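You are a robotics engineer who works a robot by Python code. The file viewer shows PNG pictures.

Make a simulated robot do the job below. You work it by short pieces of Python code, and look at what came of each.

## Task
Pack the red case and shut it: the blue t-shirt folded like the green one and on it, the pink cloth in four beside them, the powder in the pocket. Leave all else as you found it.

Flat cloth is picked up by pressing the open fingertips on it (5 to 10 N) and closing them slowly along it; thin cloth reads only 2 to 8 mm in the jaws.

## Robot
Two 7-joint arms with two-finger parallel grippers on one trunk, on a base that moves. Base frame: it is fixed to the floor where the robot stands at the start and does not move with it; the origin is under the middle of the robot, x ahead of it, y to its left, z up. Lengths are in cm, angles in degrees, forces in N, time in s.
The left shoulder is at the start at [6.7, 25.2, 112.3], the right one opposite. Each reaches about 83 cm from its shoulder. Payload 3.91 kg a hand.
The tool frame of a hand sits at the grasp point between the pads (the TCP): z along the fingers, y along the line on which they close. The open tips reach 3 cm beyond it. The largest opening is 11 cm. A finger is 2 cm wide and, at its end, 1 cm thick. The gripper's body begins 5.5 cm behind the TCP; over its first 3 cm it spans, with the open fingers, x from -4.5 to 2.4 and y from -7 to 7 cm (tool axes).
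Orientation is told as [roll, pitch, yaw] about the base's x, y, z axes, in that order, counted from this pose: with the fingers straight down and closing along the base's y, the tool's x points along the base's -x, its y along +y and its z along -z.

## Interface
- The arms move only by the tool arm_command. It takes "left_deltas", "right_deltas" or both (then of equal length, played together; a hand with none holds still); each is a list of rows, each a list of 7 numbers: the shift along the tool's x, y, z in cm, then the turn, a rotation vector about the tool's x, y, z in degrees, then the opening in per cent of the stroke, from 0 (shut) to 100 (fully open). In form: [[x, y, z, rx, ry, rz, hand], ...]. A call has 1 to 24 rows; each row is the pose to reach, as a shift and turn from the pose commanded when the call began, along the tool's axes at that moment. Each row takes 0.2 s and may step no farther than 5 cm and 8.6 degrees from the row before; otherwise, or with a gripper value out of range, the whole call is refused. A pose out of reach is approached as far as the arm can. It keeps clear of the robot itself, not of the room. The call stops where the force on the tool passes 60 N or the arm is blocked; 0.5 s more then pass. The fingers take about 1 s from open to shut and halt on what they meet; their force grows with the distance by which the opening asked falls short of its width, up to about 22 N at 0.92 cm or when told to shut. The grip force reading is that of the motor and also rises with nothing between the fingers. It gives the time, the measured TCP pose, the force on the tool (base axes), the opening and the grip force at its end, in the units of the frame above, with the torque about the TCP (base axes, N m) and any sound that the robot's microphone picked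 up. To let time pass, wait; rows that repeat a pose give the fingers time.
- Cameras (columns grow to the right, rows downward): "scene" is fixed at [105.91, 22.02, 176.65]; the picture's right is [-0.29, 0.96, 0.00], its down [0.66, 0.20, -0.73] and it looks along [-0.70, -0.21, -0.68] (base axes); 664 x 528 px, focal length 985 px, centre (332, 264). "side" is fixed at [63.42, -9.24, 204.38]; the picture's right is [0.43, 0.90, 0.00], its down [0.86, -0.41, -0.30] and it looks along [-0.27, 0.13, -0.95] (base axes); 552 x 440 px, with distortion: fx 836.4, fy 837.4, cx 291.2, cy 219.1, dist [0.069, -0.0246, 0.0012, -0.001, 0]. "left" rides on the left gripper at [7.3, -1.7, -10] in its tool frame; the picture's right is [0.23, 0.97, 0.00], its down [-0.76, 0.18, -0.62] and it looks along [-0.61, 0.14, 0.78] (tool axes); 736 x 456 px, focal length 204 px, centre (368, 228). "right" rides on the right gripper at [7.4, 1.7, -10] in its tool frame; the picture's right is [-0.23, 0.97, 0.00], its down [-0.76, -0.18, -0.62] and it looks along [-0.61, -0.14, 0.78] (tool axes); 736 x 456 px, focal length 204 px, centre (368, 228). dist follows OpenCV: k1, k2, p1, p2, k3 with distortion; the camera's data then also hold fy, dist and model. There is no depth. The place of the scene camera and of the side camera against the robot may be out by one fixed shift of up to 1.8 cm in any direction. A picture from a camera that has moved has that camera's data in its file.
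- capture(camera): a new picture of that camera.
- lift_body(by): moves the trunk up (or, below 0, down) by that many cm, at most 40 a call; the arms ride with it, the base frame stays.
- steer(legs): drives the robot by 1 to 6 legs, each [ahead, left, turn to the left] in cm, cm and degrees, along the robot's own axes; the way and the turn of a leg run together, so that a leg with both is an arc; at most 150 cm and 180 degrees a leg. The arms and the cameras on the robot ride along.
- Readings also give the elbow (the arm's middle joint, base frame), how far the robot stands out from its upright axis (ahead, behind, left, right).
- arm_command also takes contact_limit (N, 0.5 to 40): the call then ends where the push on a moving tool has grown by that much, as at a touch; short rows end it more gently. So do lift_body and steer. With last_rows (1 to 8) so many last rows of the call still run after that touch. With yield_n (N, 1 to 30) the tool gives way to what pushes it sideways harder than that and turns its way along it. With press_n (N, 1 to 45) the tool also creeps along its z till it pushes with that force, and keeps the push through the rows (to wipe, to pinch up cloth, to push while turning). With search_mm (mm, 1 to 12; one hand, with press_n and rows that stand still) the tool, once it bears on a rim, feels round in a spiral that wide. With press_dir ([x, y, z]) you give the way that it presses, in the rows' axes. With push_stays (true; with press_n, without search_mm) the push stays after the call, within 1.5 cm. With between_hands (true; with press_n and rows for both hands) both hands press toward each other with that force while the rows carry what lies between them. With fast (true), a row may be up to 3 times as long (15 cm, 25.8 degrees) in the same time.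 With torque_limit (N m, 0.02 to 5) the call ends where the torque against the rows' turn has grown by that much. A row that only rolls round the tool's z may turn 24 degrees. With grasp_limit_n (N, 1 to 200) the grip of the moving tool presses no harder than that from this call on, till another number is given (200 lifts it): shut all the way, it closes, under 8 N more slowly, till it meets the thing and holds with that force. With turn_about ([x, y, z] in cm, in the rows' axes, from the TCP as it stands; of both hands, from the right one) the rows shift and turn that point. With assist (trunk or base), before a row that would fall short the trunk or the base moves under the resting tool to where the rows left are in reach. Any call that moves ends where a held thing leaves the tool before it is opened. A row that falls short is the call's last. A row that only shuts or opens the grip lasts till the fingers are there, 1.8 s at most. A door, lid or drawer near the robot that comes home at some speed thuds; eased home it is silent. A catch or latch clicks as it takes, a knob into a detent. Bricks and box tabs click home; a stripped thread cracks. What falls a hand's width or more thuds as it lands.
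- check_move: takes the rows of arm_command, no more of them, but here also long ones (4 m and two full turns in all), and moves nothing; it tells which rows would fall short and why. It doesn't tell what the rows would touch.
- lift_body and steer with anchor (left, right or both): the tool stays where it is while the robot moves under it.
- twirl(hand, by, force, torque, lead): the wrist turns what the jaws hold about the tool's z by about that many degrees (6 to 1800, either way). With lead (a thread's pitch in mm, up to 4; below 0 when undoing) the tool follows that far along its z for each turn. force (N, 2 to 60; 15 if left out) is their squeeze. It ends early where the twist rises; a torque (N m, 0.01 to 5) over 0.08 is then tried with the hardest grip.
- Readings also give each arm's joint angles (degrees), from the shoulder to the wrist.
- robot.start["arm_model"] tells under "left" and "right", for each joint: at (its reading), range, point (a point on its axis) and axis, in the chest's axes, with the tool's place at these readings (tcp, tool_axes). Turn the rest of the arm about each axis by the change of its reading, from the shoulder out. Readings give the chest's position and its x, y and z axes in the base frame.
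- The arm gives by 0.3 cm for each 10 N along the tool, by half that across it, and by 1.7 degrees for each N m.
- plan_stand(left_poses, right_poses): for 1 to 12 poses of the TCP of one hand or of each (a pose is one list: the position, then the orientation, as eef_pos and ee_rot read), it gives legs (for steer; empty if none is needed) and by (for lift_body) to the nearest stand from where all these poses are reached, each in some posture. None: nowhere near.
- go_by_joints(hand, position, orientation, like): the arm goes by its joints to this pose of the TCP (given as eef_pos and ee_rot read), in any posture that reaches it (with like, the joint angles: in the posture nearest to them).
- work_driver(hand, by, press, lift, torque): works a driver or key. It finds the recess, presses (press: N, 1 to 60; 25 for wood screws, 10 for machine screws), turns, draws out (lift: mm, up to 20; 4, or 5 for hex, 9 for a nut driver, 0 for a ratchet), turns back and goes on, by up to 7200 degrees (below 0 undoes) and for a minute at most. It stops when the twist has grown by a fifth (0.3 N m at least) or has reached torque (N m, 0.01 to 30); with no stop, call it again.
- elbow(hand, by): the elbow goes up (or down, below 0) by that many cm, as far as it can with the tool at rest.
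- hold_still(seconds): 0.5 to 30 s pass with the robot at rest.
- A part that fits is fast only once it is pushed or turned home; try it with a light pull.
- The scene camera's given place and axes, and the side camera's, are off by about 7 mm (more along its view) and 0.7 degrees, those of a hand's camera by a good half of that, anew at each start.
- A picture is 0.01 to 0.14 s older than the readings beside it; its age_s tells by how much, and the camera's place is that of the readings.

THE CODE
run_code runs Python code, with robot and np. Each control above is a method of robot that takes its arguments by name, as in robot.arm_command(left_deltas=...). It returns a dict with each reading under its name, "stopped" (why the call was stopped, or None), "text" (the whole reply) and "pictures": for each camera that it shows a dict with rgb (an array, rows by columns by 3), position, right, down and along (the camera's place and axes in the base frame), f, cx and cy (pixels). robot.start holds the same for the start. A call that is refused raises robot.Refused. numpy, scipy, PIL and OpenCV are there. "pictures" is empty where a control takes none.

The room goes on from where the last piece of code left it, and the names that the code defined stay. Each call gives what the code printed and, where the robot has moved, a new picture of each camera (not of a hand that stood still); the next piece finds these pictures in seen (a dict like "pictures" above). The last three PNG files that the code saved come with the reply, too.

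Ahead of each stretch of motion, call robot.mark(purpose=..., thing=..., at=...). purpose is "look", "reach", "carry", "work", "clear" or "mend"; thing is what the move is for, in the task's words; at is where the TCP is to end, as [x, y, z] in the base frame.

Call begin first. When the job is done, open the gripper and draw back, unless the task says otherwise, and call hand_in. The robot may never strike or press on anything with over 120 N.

Request:
begin()

```text
The code runs in /workdir/runs/start0.
time_s: 0.0
left_eef_pos: [38.99, 18.98, 113.92]
left_ee_rot: [-0.3, 0.3, 0.2]
left_force: [0.0, 0.0, 0.0]
left_wrist_torque: [0.0, 0.0, 0.0]
left_finger_gap: 11.0
left_grasp_force: 0.0
left_joint angles: [152.2, 45.9, -92.1, 116.3, 122.0, -99.0, 72.8]
left_elbow: [27.7, 47.0, 126.41]
right_eef_pos: [40.82, -14.84, 122.06]
right_ee_rot: [0.0, 0.0, -0.6]
right_force: [0.0, 0.0, 0.0]
right_wrist_torque: [0.0, 0.0, 0.0]
right_finger_gap: 11.0
right_grasp_force: 0.0
right_joint angles: [158.2, 34.4, -90.0, 99.8, -52.5, 105.5, -108.7]
right_elbow: [29.0, -41.51, 131.11]
trunk travel left (down, up): [-38.7, 12.7]
robot x, y, heading: [-0.16, -0.22, -0.2]
stands out: [45.0, 30.0, 53.0, 48.0]
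chest position: [4.91, 0.0, 113.23]
chest axes: [[0.883, 0.0, -0.4694], [0.0, 1.0, 0.0], [0.4694, 0.0, 0.883]]
at 0 s; pictures: scene, right, left, side
```

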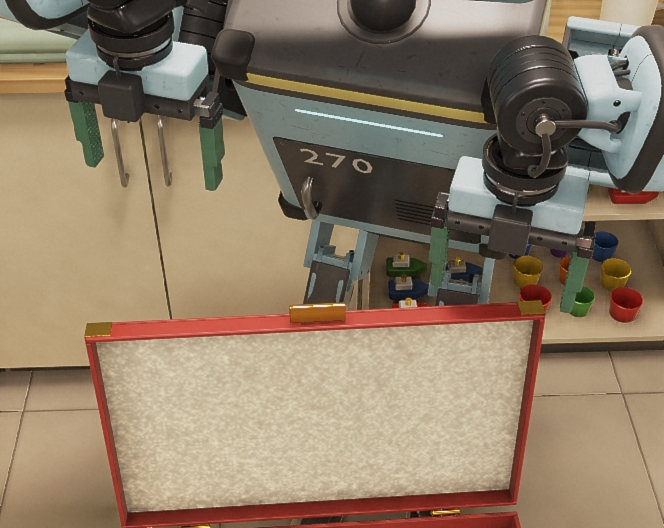

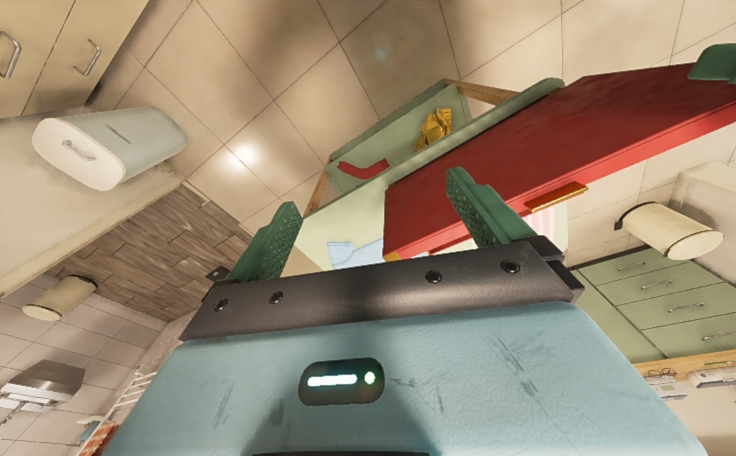

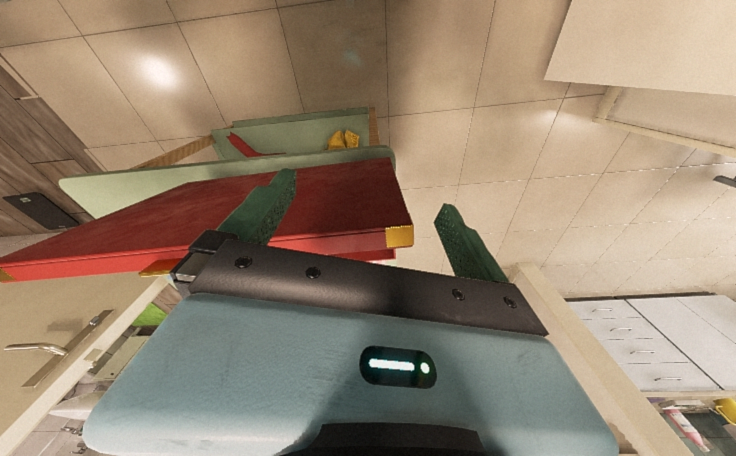

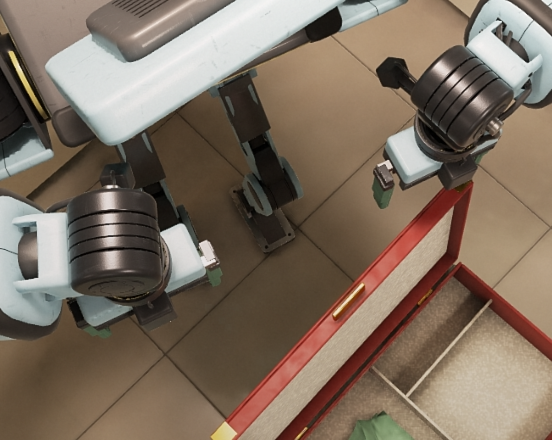

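```python
import numpy as np, cv2
from PIL import Image
print(robot.start.keys())
for k,v in robot.start.items():
    if k not in ('pictures','text'): print(k, v)
P=robot.start['pictures']
for c,p in P.items():
    print(c,{k:v for k,v in p.items() if k!='rgb'}, p['rgb'].shape)
def up(p,name,s=2,box=None):
    im=p['rgb'] if isinstance(p,dict) else p
    if box: im=im[box[1]:box[3],box[0]:box[2]]
    im=cv2.resize(im,None,fx=s,fy=s,interpolation=cv2.INTER_CUBIC)
    Image.fromarray(im).save(name)
up(P['right'],'a.png',4,(240,40,640,320))
up(P['left'],'b.png',3,(0,60,500,340))
up(P['side'],'c.png',2)
```

```text
dict_keys(['stopped', 'text', 'time_s', 'left_eef_pos', 'left_ee_rot', 'left_force', 'left_wrist_torque', 'left_finger_gap', 'left_grasp_force', 'left_joint angles', 'left_elbow', 'right_eef_pos', 'right_ee_rot', 'right_force', 'right_wrist_torque', 'right_finger_gap', 'right_grasp_force', 'right_joint angles', 'right_elbow', 'trunk travel left (down, up)', 'robot x, y, heading', 'stands out', 'chest position', 'chest axes', 'pictures', 'arm_model'])
stopped None
time_s 0.0
left_eef_pos [38.99, 18.98, 113.92]
left_ee_rot [-0.3, 0.3, 0.2]
left_force [0.0, 0.0, 0.0]
left_wrist_torque [0.0, 0.0, 0.0]
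left_finger_gap 11.0
left_grasp_force 0.0
left_joint angles [152.2, 45.9, -92.1, 116.3, 122.0, -99.0, 72.8]
left_elbow [27.7, 47.0, 126.41]
right_eef_pos [40.82, -14.84, 122.06]
right_ee_rot [0.0, 0.0, -0.6]
right_force [0.0, 0.0, 0.0]
right_wrist_torque [0.0, 0.0, 0.0]
right_finger_gap 11.0
right_grasp_force 0.0
right_joint angles [158.2, 34.4, -90.0, 99.8, -52.5, 105.5, -108.7]
right_elbow [29.0, -41.51, 131.11]
trunk travel left (down, up) [-38.7, 12.7]
robot x, y, heading [-0.16, -0.22, -0.2]
stands out [45.0, 30.0, 53.0, 48.0]
chest position [4.91, 0.0, 113.23]
chest axes [[0.883, 0.0, -0.4694], [0.0, 1.0, 0.0], [0.4694, 0.0, 0.883]]
arm_model {'left': {'at': [152.24, 45.88, -92.15, 116.32, 121.98, -99.02, 72.82], 'range': [[-66.0, 170.0], [-23.0, 147.0], [-147.0, 147.0], [2.0, 144.0], [-164.0, 164.0], [-115.0, 115.0], [-172.0, 172.0]], 'point': [[2.0, 18.2, 0.0], [2.0, 25.2, 0.0], [5.24, 32.37, 6.15], [13.89, 47.0, 22.35], [17.08, 38.75, 27.59], [20.95, 19.08, 33.44], [23.5, 19.04, 28.57]], 'axis': [[0.0, -1.0, 0.0], [-0.8849, 0.0, 0.4658], [-0.3242, -0.7179, -0.616], [0.8718, 0.0261, -0.4892], [-0.1854, 0.9418, -0.2803], [-0.8464, -0.298, -0.4414], [-0.464, 0.0058, 0.8858]], 'slides': [False, False, False, False, False, False, False], 'tcp': [29.77, 18.97, 16.61], 'tool_axes': [[-0.8858, -0.0028, -0.464], [0.0002, 1.0, -0.0064], [0.464, -0.0058, -0.8858]]}, 'right': {'at': [158.17, 34.4, -90.04, 99.81, -52.47, 105.51, -108.73], 'range': [[-66.0, 170.0], [-23.0, 147.0], [-147.0, 147.0], [2.0, 144.0], [-164.0, 164.0], [-115.0, 115.0], [-172.0, 172.0]], 'point': [[2.0, -18.2, 0.0], [2.0, -25.2, 0.0], [5.06, -30.84, 7.65], [12.85, -41.52, 27.06], [15.39, -33.83, 33.39], [18.63, -14.84, 41.45], [21.21, -14.83, 36.6]], 'axis': [[0.0, -1.0, 0.0], [0.9283, 0.0, -0.3719],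 [0.3069, -0.5649, 0.766], [-0.9281, 0.0006, 0.3723], [0.1554, 0.9093, 0.386], [-0.8336, 0.3303, -0.4427], [0.4692, 0.0006, -0.8831]], 'slides': [False, False, False, False, False, False, False], 'tcp': [27.55, -14.83, 24.67], 'tool_axes': [[-0.8831, 0.0097, -0.4691], [0.0083, 1.0, 0.0051], [0.4692, 0.0006, -0.8831]]}}
scene {'position': array([105.91,  22.02, 176.65]), 'right': array([-0.2877,  0.9577,  0.    ]), 'down': array([ 0.6558,  0.197 , -0.7288]), 'along': array([-0.698 , -0.2097, -0.6847]), 'f': 985.3, 'cx': 332.0, 'cy': 264.0, 'age_s': 0.087} (528, 664, 3)
right {'position': array([ 33.48, -12.99, 132.11]), 'right': array([ 2.353e-01,  9.719e-01, -1.000e-04]), 'down': array([ 0.7603, -0.184 ,  0.623 ]), 'along': array([ 0.6055, -0.1467, -0.7822]), 'f': 203.7, 'cx': 368.0, 'cy': 228.0, 'age_s': 0.027} (456, 736, 3)
left {'position': array([ 31.63,  17.23, 123.89]), 'right': array([-0.2314,  0.9729, -0.005 ]), 'down': array([0.7647, 0.1851, 0.6172]), 'along': array([ 0.6015,  0.139 , -0.7867]), 'f': 203.7, 'cx': 368.0, 'cy': 228.0, 'age_s': 0.048} (456, 736, 3)
side {'position': array([ 63.42,  -9.24, 204.38]), 'right': array([0.4313, 0.9022, 0.    ]), 'down': array([ 0.8593, -0.4108, -0.3046]), 'along': array([-0.2748,  0.1314, -0.9525]), 'f': 836.4, 'cx': 291.2, 'cy': 219.1, 'fy': 837.4, 'dist': array([ 0.069 , -0.0246,  0.0012, -0.001 ,  0.    ]), 'model': 'radial', 'age_s': 0.113} (440, 552, 3)
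at 0 s; pictures: a.png, b.png, c.png
```

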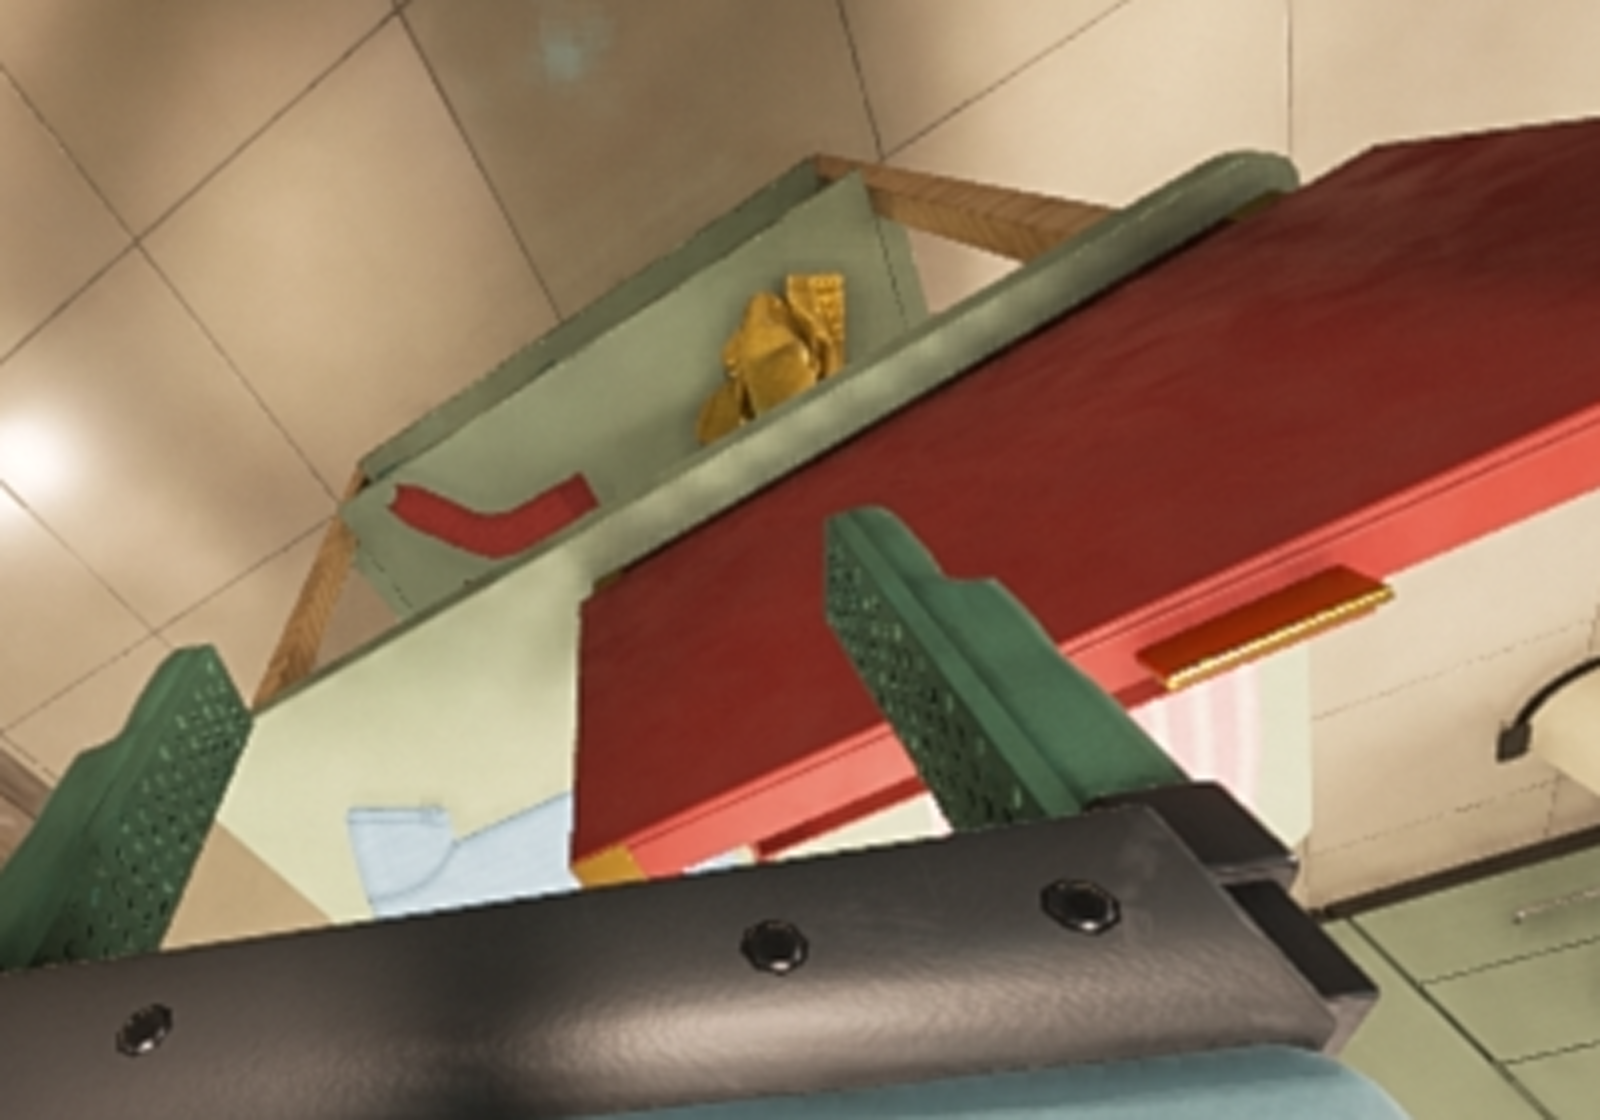

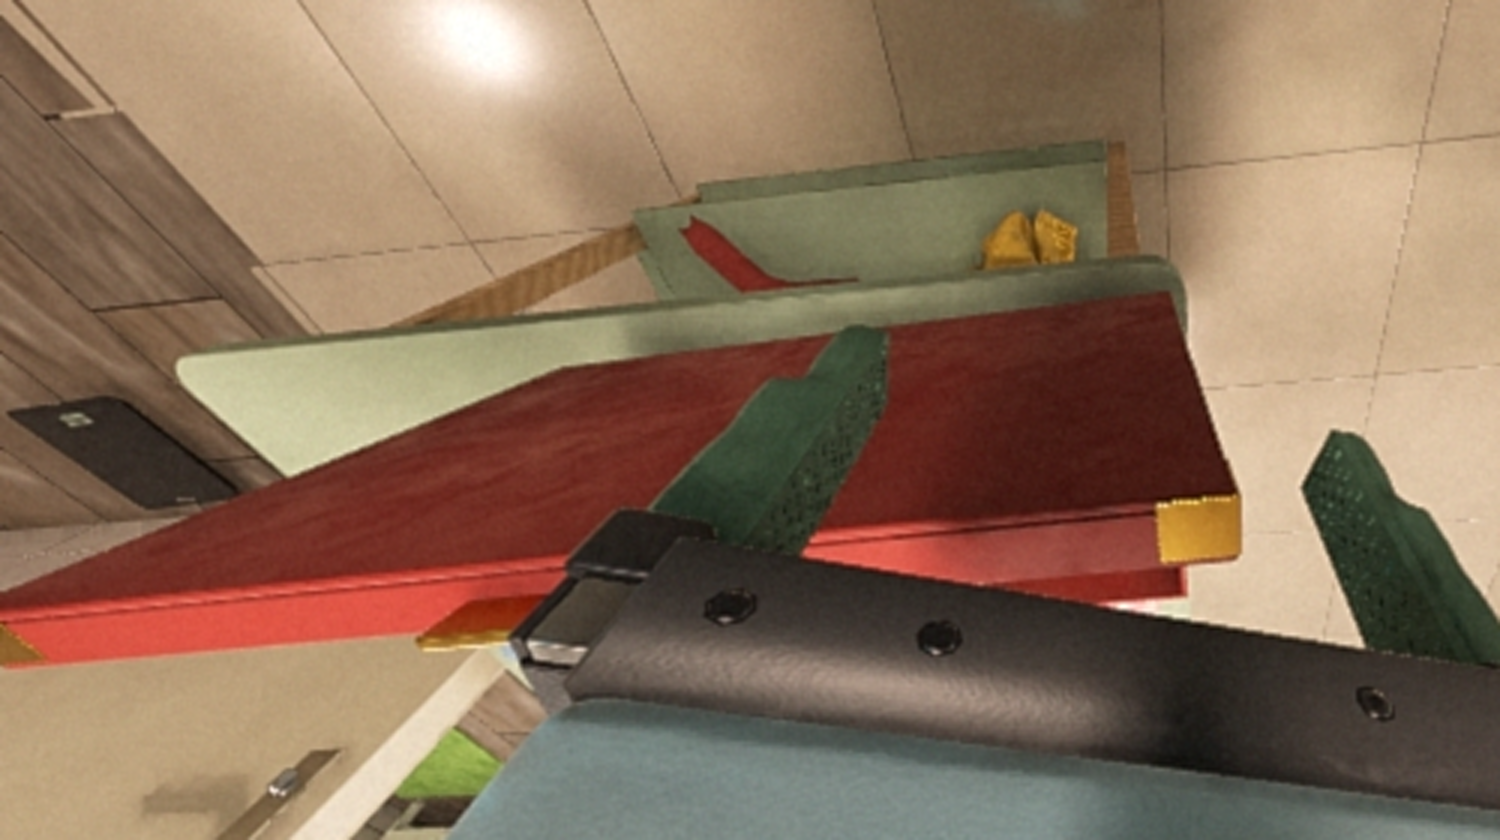

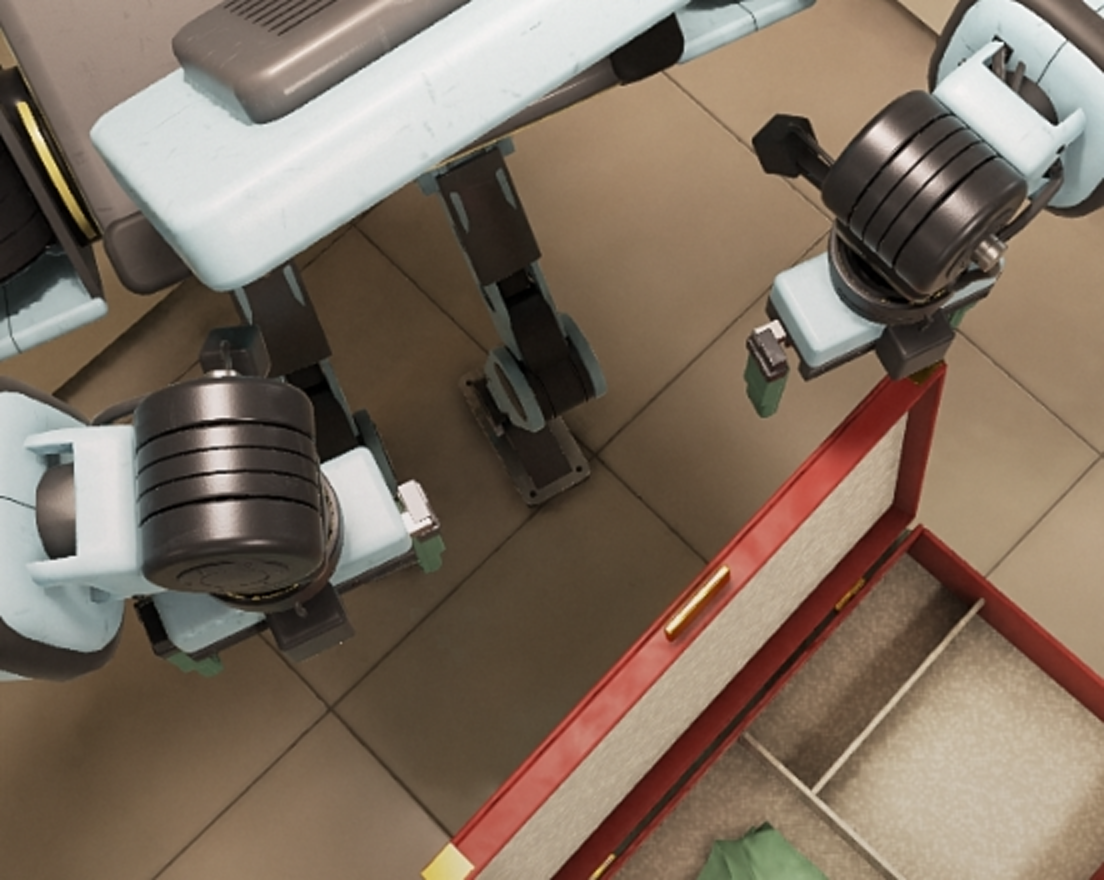

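```python
def ray(p,u,v):
    if 'dist' in p:
        K=np.array([[p['f'],0,p['cx']],[0,p.get('fy',p['f']),p['cy']],[0,0,1.]])
        x,y=cv2.undistortPoints(np.array([[[u,v]]],float),K,np.array(p['dist'],float))[0,0]
    else:
        x,y=(u-p['cx'])/p['f'],(v-p['cy'])/p['f']
    d=np.array(p['along'])+x*np.array(p['right'])+y*np.array(p['down'])
    return np.array(p['position'],float),d/np.linalg.norm(d)
def onz(p,u,v,z):
    o,d=ray(p,u,v); return o+d*(z-o[2])/d[2]
def tri(*obs):
    A=np.zeros((3,3));b=np.zeros(3);rs=[]
    for p,u,v in obs:
        o,d=ray(p,u,v);M=np.eye(3)-np.outer(d,d);A+=M;b+=M@o;rs.append((o,M))
    X=np.linalg.solve(A,b)
    return X.round(2),[round(float(np.linalg.norm(M@(X-o))),2) for o,M in rs]
def proj(p,X):
    X=np.asarray(X,float)-np.array(p['position'])
    z=X@np.array(p['along']);x=X@np.array(p['right'])/z;y=X@np.array(p['down'])/z
    if 'dist' in p:
        k1,k2,p1,p2,k3=p['dist'];r2=x*x+y*y;s=1+k1*r2+k2*r2*r2+k3*r2**3
        x,y=x*s+2*p1*x*y+p2*(r2+2*x*x),y*s+p1*(r2+2*y*y)+2*p2*x*y
    u=p['cx']+p['f']*x;v=p['cy']+p.get('fy',p['f'])*y
    u=np.where(z>0,u,-1e4);v=np.where(z>0,v,-1e4)
    return np.stack([u,v],-1)
def ortho(p,z,xr,yr,s=4,grid=10,name=None):
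    # picture: up=+x, left=+y
    xs=np.arange(xr[1],xr[0],-1/s);ys=np.arange(yr[1],yr[0],-1/s)
    X,Y=np.meshgrid(xs,ys,indexing='ij')
    uv=proj(p,np.stack([X,Y,np.full_like(X,z)],-1)).astype(np.float32)
    im=cv2.remap(p['rgb'],uv[...,0],uv[...,1],cv2.INTER_CUBIC)
    if grid:
        ov=im.copy()
        for x in np.arange(np.ceil(xr[0]/grid)*grid,xr[1],grid):
            r=int((xr[1]-x)*s);cv2.line(ov,(0,r),(im.shape[1],r),(0,255,255),1)
        for y in np.arange(np.ceil(yr[0]/grid)*grid,yr[1],grid):
            c=int((yr[1]-y)*s);cv2.line(ov,(c,0),(c,im.shape[0]),(0,255,255),1)
        im=cv2.addWeighted(im,.75,ov,.25,0)
        for x in np.arange(np.ceil(xr[0]/grid)*grid,xr[1],grid):
            cv2.putText(im,'%g'%x,(0,int((xr[1]-x)*s)),0,.4,(0,0,255),1)
        for y in np.arange(np.ceil(yr[0]/grid)*grid,yr[1],grid):
            cv2.putText(im,'%g'%y,(int((yr[1]-y)*s),12),0,.4,(0,0,255),1)
    if name: Image.fromarray(im).save(name)
    return im
L,R,S,D=P['left'],P['right'],P['scene'],P['side']
print('lid corner left',tri((S,545,313),(D,472.5,182),(L,413,244)))
print('lid corner right',tri((S,86,337),(L,2,281),(R,385.5,263)))
print('hinge left',tri((S,518,512),(D,460,263)))
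print('table corner -y',tri((L,60,184),(R,302,218)))
print('table corner +y',tri((L,394,150),(R,561,80)))
print('shelf corner +y',tri((L,367,108),(R,444,80)))
print('shelf corner -y',tri((L,233,121),(R,330,156)))
a=ortho(R,0,(-100,350),(-300,300),2,50);b=ortho(L,0,(-100,350),(-300,300),2,50)
Image.fromarray(a).save('a.png');Image.fromarray(b).save('b.png')
```

```text
lid corner left (array([ 41.57,  23.35, 112.62]), [0.73, 1.12, 0.59])
lid corner right (array([ 56.15, -15.49, 111.81]), [0.8, 1.0, 0.35])
hinge left (array([46.82, 24.63, 89.91]), [0.64, 0.64])
table corner -y (array([ 62.25, -38.25,  86.72]), [1.15, 1.15])
table corner +y (array([44.58, 25.74, 79.15]), [0.72, 0.72])
shelf corner +y (array([46.21, 19.6 , 16.82]), [0.42, 0.42])
shelf corner -y (array([ 68.81, -45.26,   9.17]), [0.57, 0.57])
at 0 s; pictures: a.png, b.png
```

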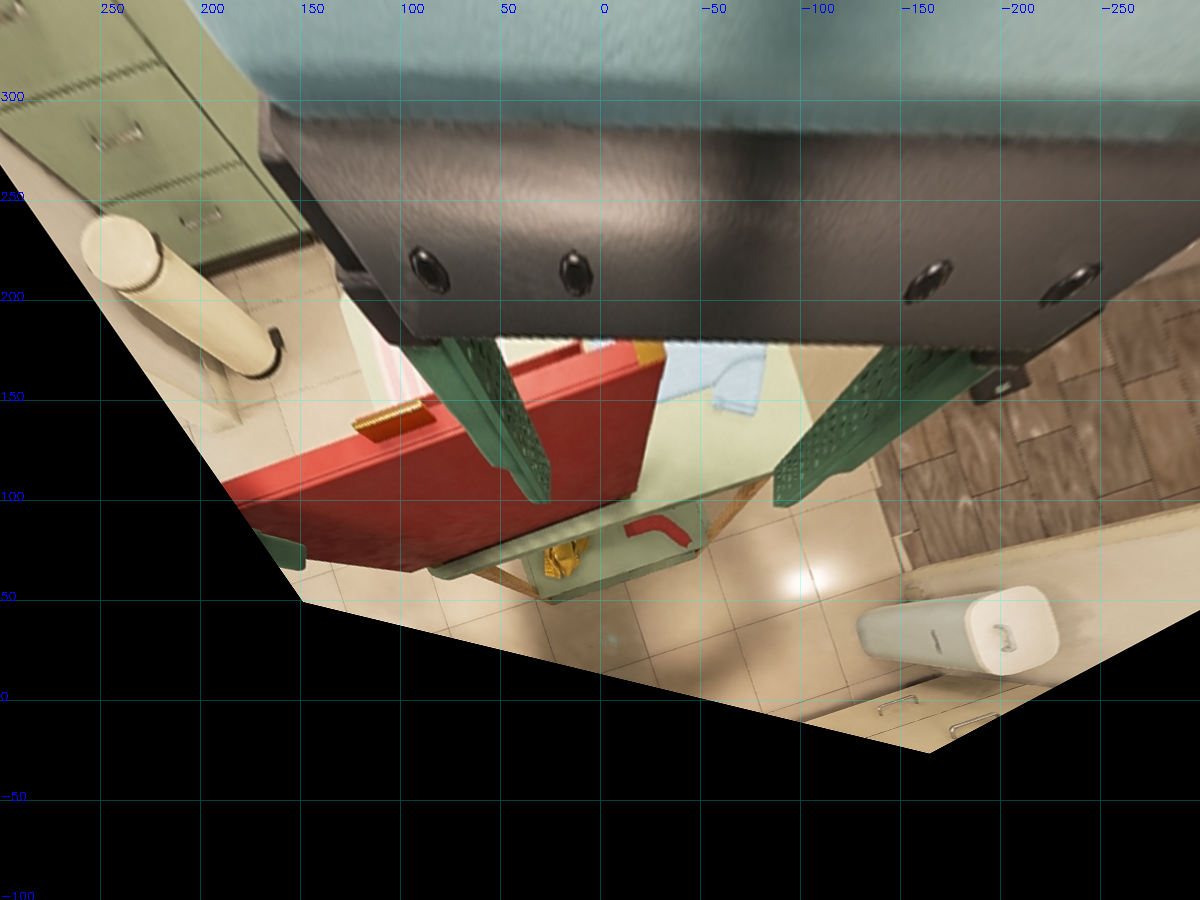

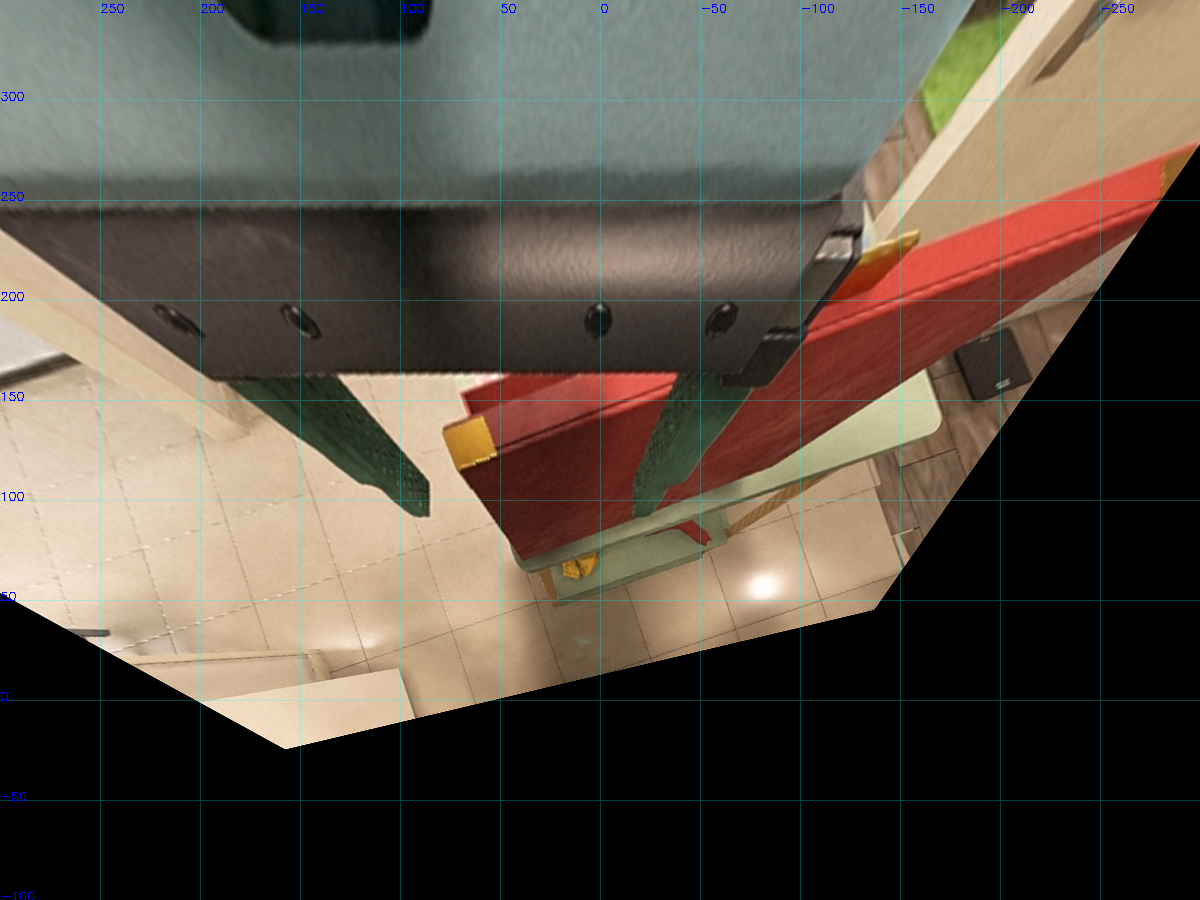

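```python
TH=np.radians(20)
def RM(th): return np.array([[np.cos(th),-np.sin(th),0],[np.sin(th),np.cos(th),0],[0,0,1]])
def toF(p,th=TH,o=(0,0,0)):
    M=RM(th).T;q=dict(p)
    q['position']=M@(np.array(p['position'])-np.array(o))
    for k in('right','down','along'): q[k]=M@np.array(p[k])
    return q
ims=[ortho(toF(p),0,(-150,300),(-220,200),1.5,50) for p in (L,R,S,D)]
Image.fromarray(np.vstack([np.hstack(ims[:2]),np.hstack(ims[2:])])).save('a.png')
ims=[ortho(toF(p),80,(30,150),(-110,30),5,10) for p in (L,R)]
Image.fromarray(np.hstack(ims)).save('b.png')
up(L,'c.png',2)
for nm,p,u,v in [('cab corner',L,545,80),('cab2',L,570,3),('frame',L,598,120),('back cab',S,0,370),('back cab',S,170,365),('shelf',S,660,350),('side',D,478,30),('side',D,447,0)]:
    print(nm,onz(toF(p),u,v,0).round(1))
```

```text
cab corner [50.1 90.5  0. ]
cab2 [24.1 90.   0. ]
frame [ 72.  126.3   0. ]
back cab [-48.8 -84.7   0. ]
back cab [-48.1 -45.    0. ]
shelf [-46.1  72.    0. ]
side [ 9.2 91.2  0. ]
side [-3.2 92.3  0. ]
at 0 s; pictures: a.png, b.png, c.png
```

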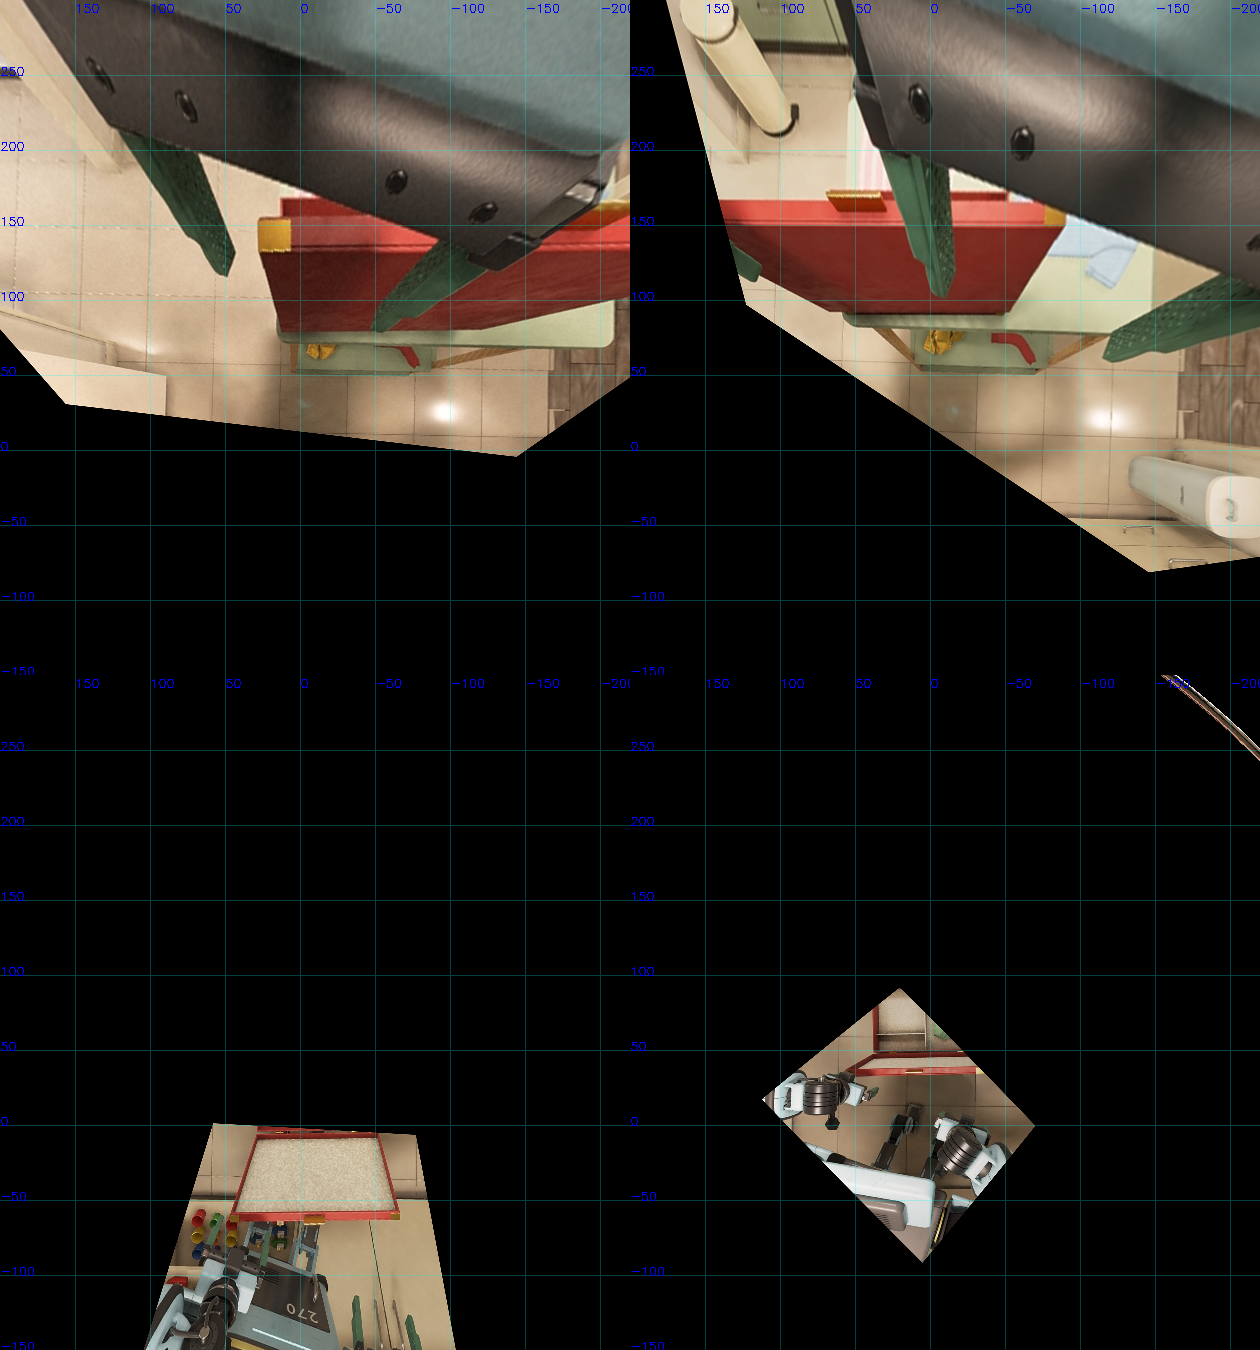

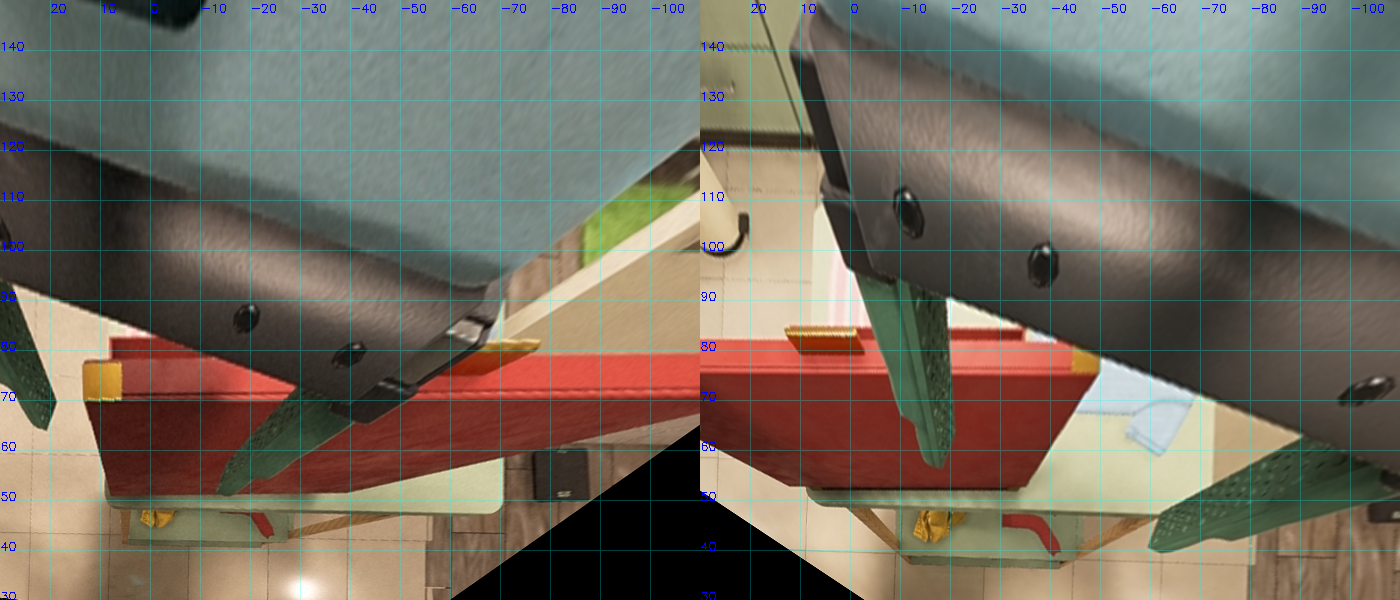

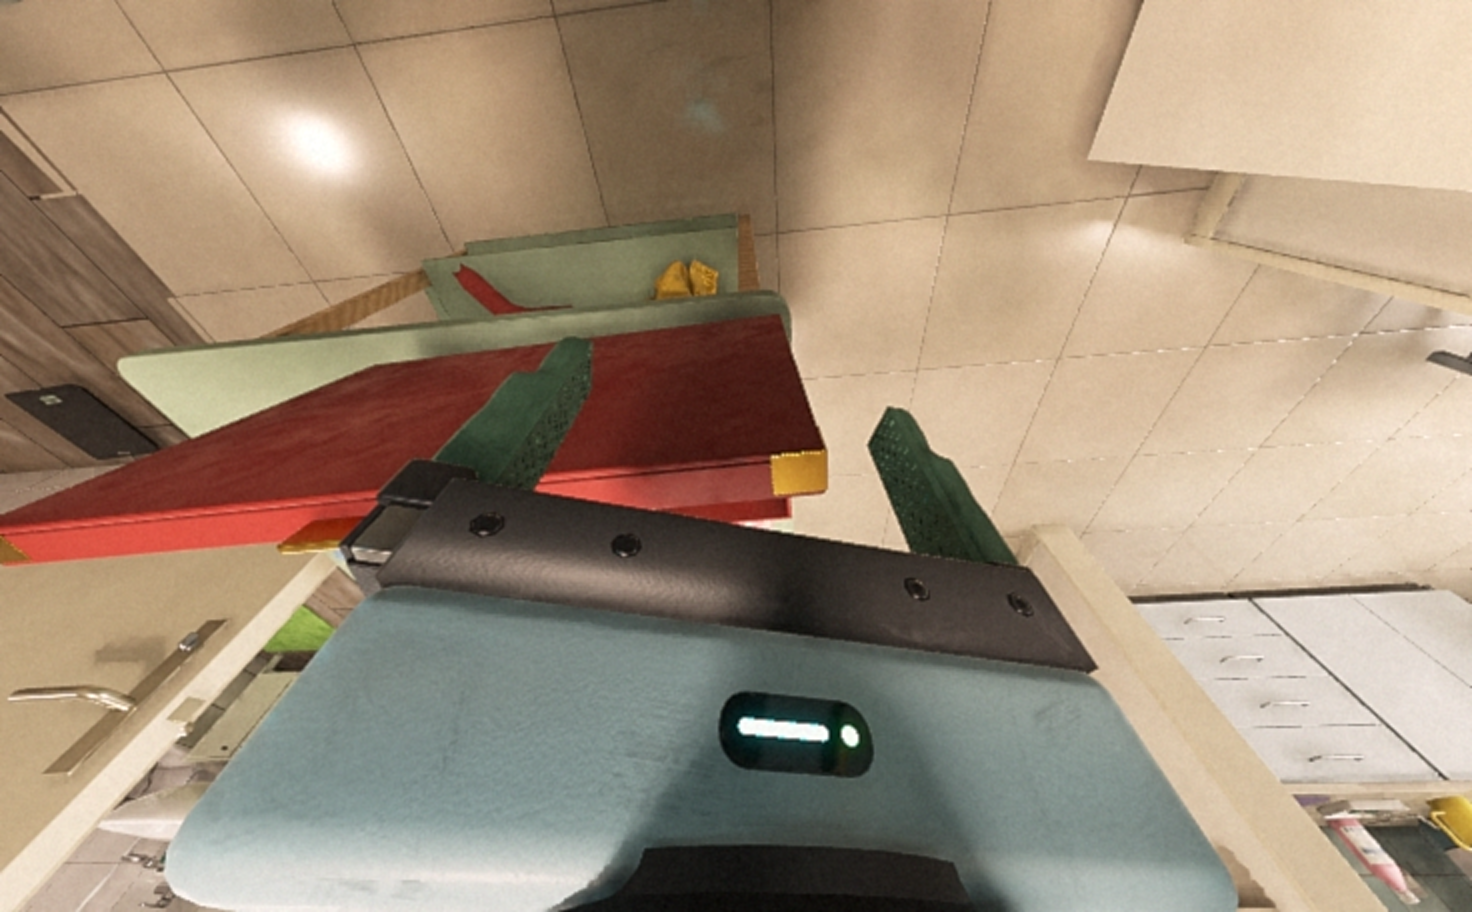

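```python
def show(r,keys=('time_s','stopped','robot x, y, heading','stands out','chest position','trunk travel left (down, up)')):
    for k in keys: print(k,r.get(k))
    for h in('left','right'):
        print(h,r.get(h+'_eef_pos'),r.get(h+'_ee_rot'),'F',r.get(h+'_force'),'gap',r.get(h+'_finger_gap'),r.get(h+'_grasp_force'),'elb',r.get(h+'_elbow'))
robot.mark(purpose='reach',thing='blue t-shirt',at=[115,10,126])
r=robot.lift_body(by=12);show(r)
r=robot.steer(legs=[[3,30,-15]]);show(r);print(r['text'])
```

```text
time_s 2.1
stopped None
robot x, y, heading [-0.16, -0.22, -0.2]
stands out [46.0, 28.0, 52.0, 46.0]
chest position [-0.91, 0.0, 125.71]
trunk travel left (down, up) [-50.7, 0.7]
left [39.13, 18.97, 125.64] [-0.2, 0.7, 0.1] F [0.0, 0.2, 0.7] gap 11.0 0.0 elb [27.49, 44.48, 131.79]
right [41.08, -14.79, 133.81] [0.0, 0.1, -0.6] F [0.2, -0.5, 0.5] gap 11.0 0.0 elb [28.1, -39.22, 138.82]
time_s 5.7
stopped None
robot x, y, heading [6.82, 29.79, -14.9]
stands out [45.0, 28.0, 52.0, 46.0]
chest position [5.86, 29.96, 125.73]
trunk travel left (down, up) [-50.7, 0.7]
left [49.44, 38.1, 125.88] [-0.2, 0.4, -14.6] F [0.0, 0.3, 0.1] gap 11.0 0.1 elb [44.68, 65.69, 131.9]
right [42.61, 4.99, 134.04] [0.1, 0.0, -15.3] F [0.0, 0.0, 0.0] gap 11.0 0.0 elb [24.1, -15.41, 139.0]
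time_s: 5.7
left_eef_pos: [49.44, 38.1, 125.88]
left_ee_rot: [-0.2, 0.4, -14.6]
left_force: [0.0, 0.3, 0.1]
left_wrist_torque: [-0.04, 0.0, 0.0]
left_finger_gap: 11.0
left_grasp_force: 0.1
left_joint angles: [110.3, 40.1, -70.0, 106.1, 107.8, -113.3, 71.5]
left_elbow: [44.68, 65.69, 131.9]
right_eef_pos: [42.61, 4.99, 134.04]
right_ee_rot: [0.1, 0.0, -15.3]
right_force: [0.0, 0.0, 0.0]
right_wrist_torque: [-0.01, -0.01, 0.0]
right_finger_gap: 11.0
right_grasp_force: 0.0
right_joint angles: [123.9, 29.7, -76.2, 89.7, -66.1, 115.0, -111.3]
right_elbow: [24.1, -15.41, 139.0]
trunk travel left (down, up): [-50.7, 0.7]
robot x, y, heading: [6.82, 29.79, -14.9]
stands out: [45.0, 28.0, 52.0, 46.0]
chest position: [5.86, 29.96, 125.73]
chest axes: [[0.9557, -0.2518, -0.1523], [0.2547, 0.967, -0.0002], [0.1473, -0.0386, 0.9883]]
at 6 s; pictures: scene, right, left, side
```

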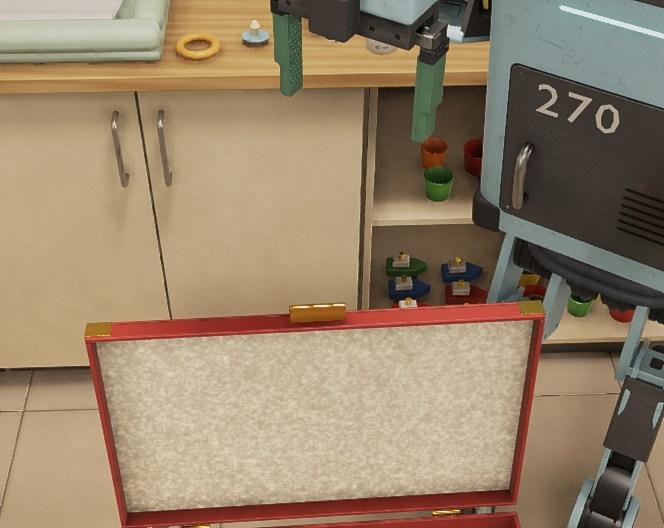

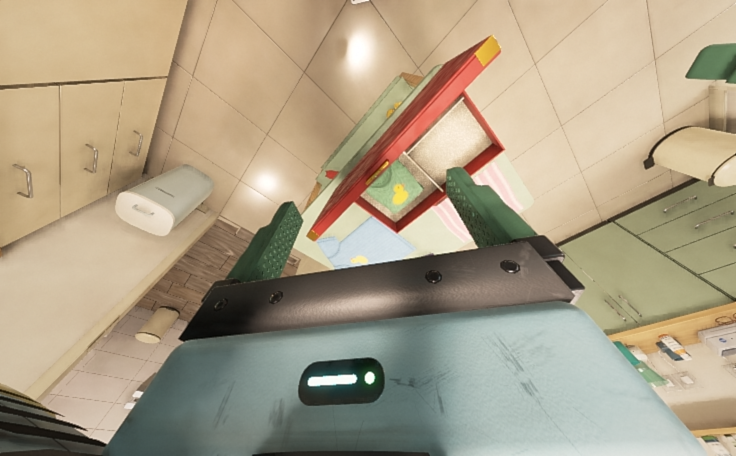

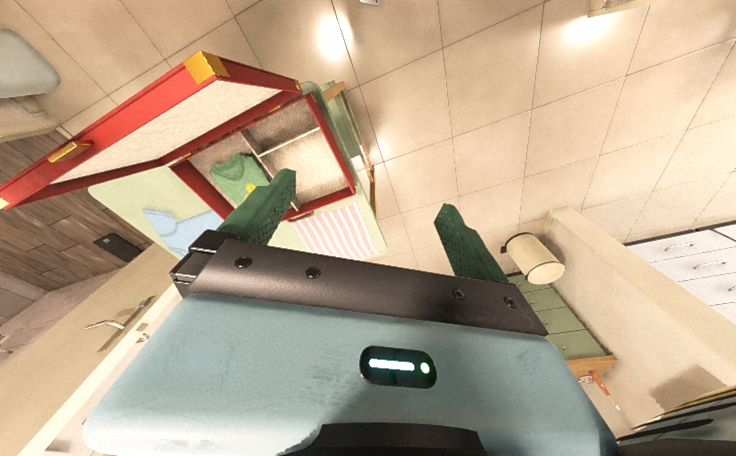

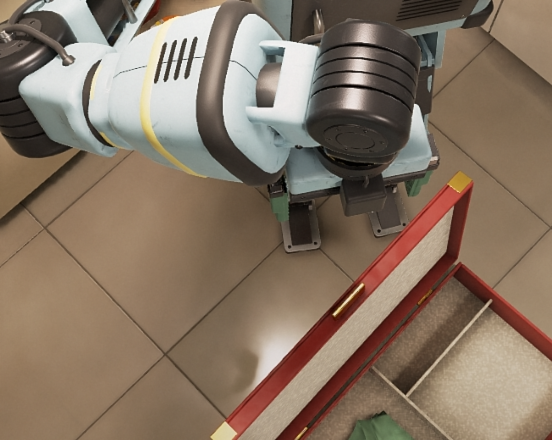

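```python
V1=dict(seen)
up(V1['scene'],'a.png',3,(150,0,560,330))
up(V1['left'],'b.png',4,(60,40,420,300))
up(V1['right'],'c.png',5,(290,30,560,280))
```

```text
at 6 s; pictures: a.png, b.png, c.png
```

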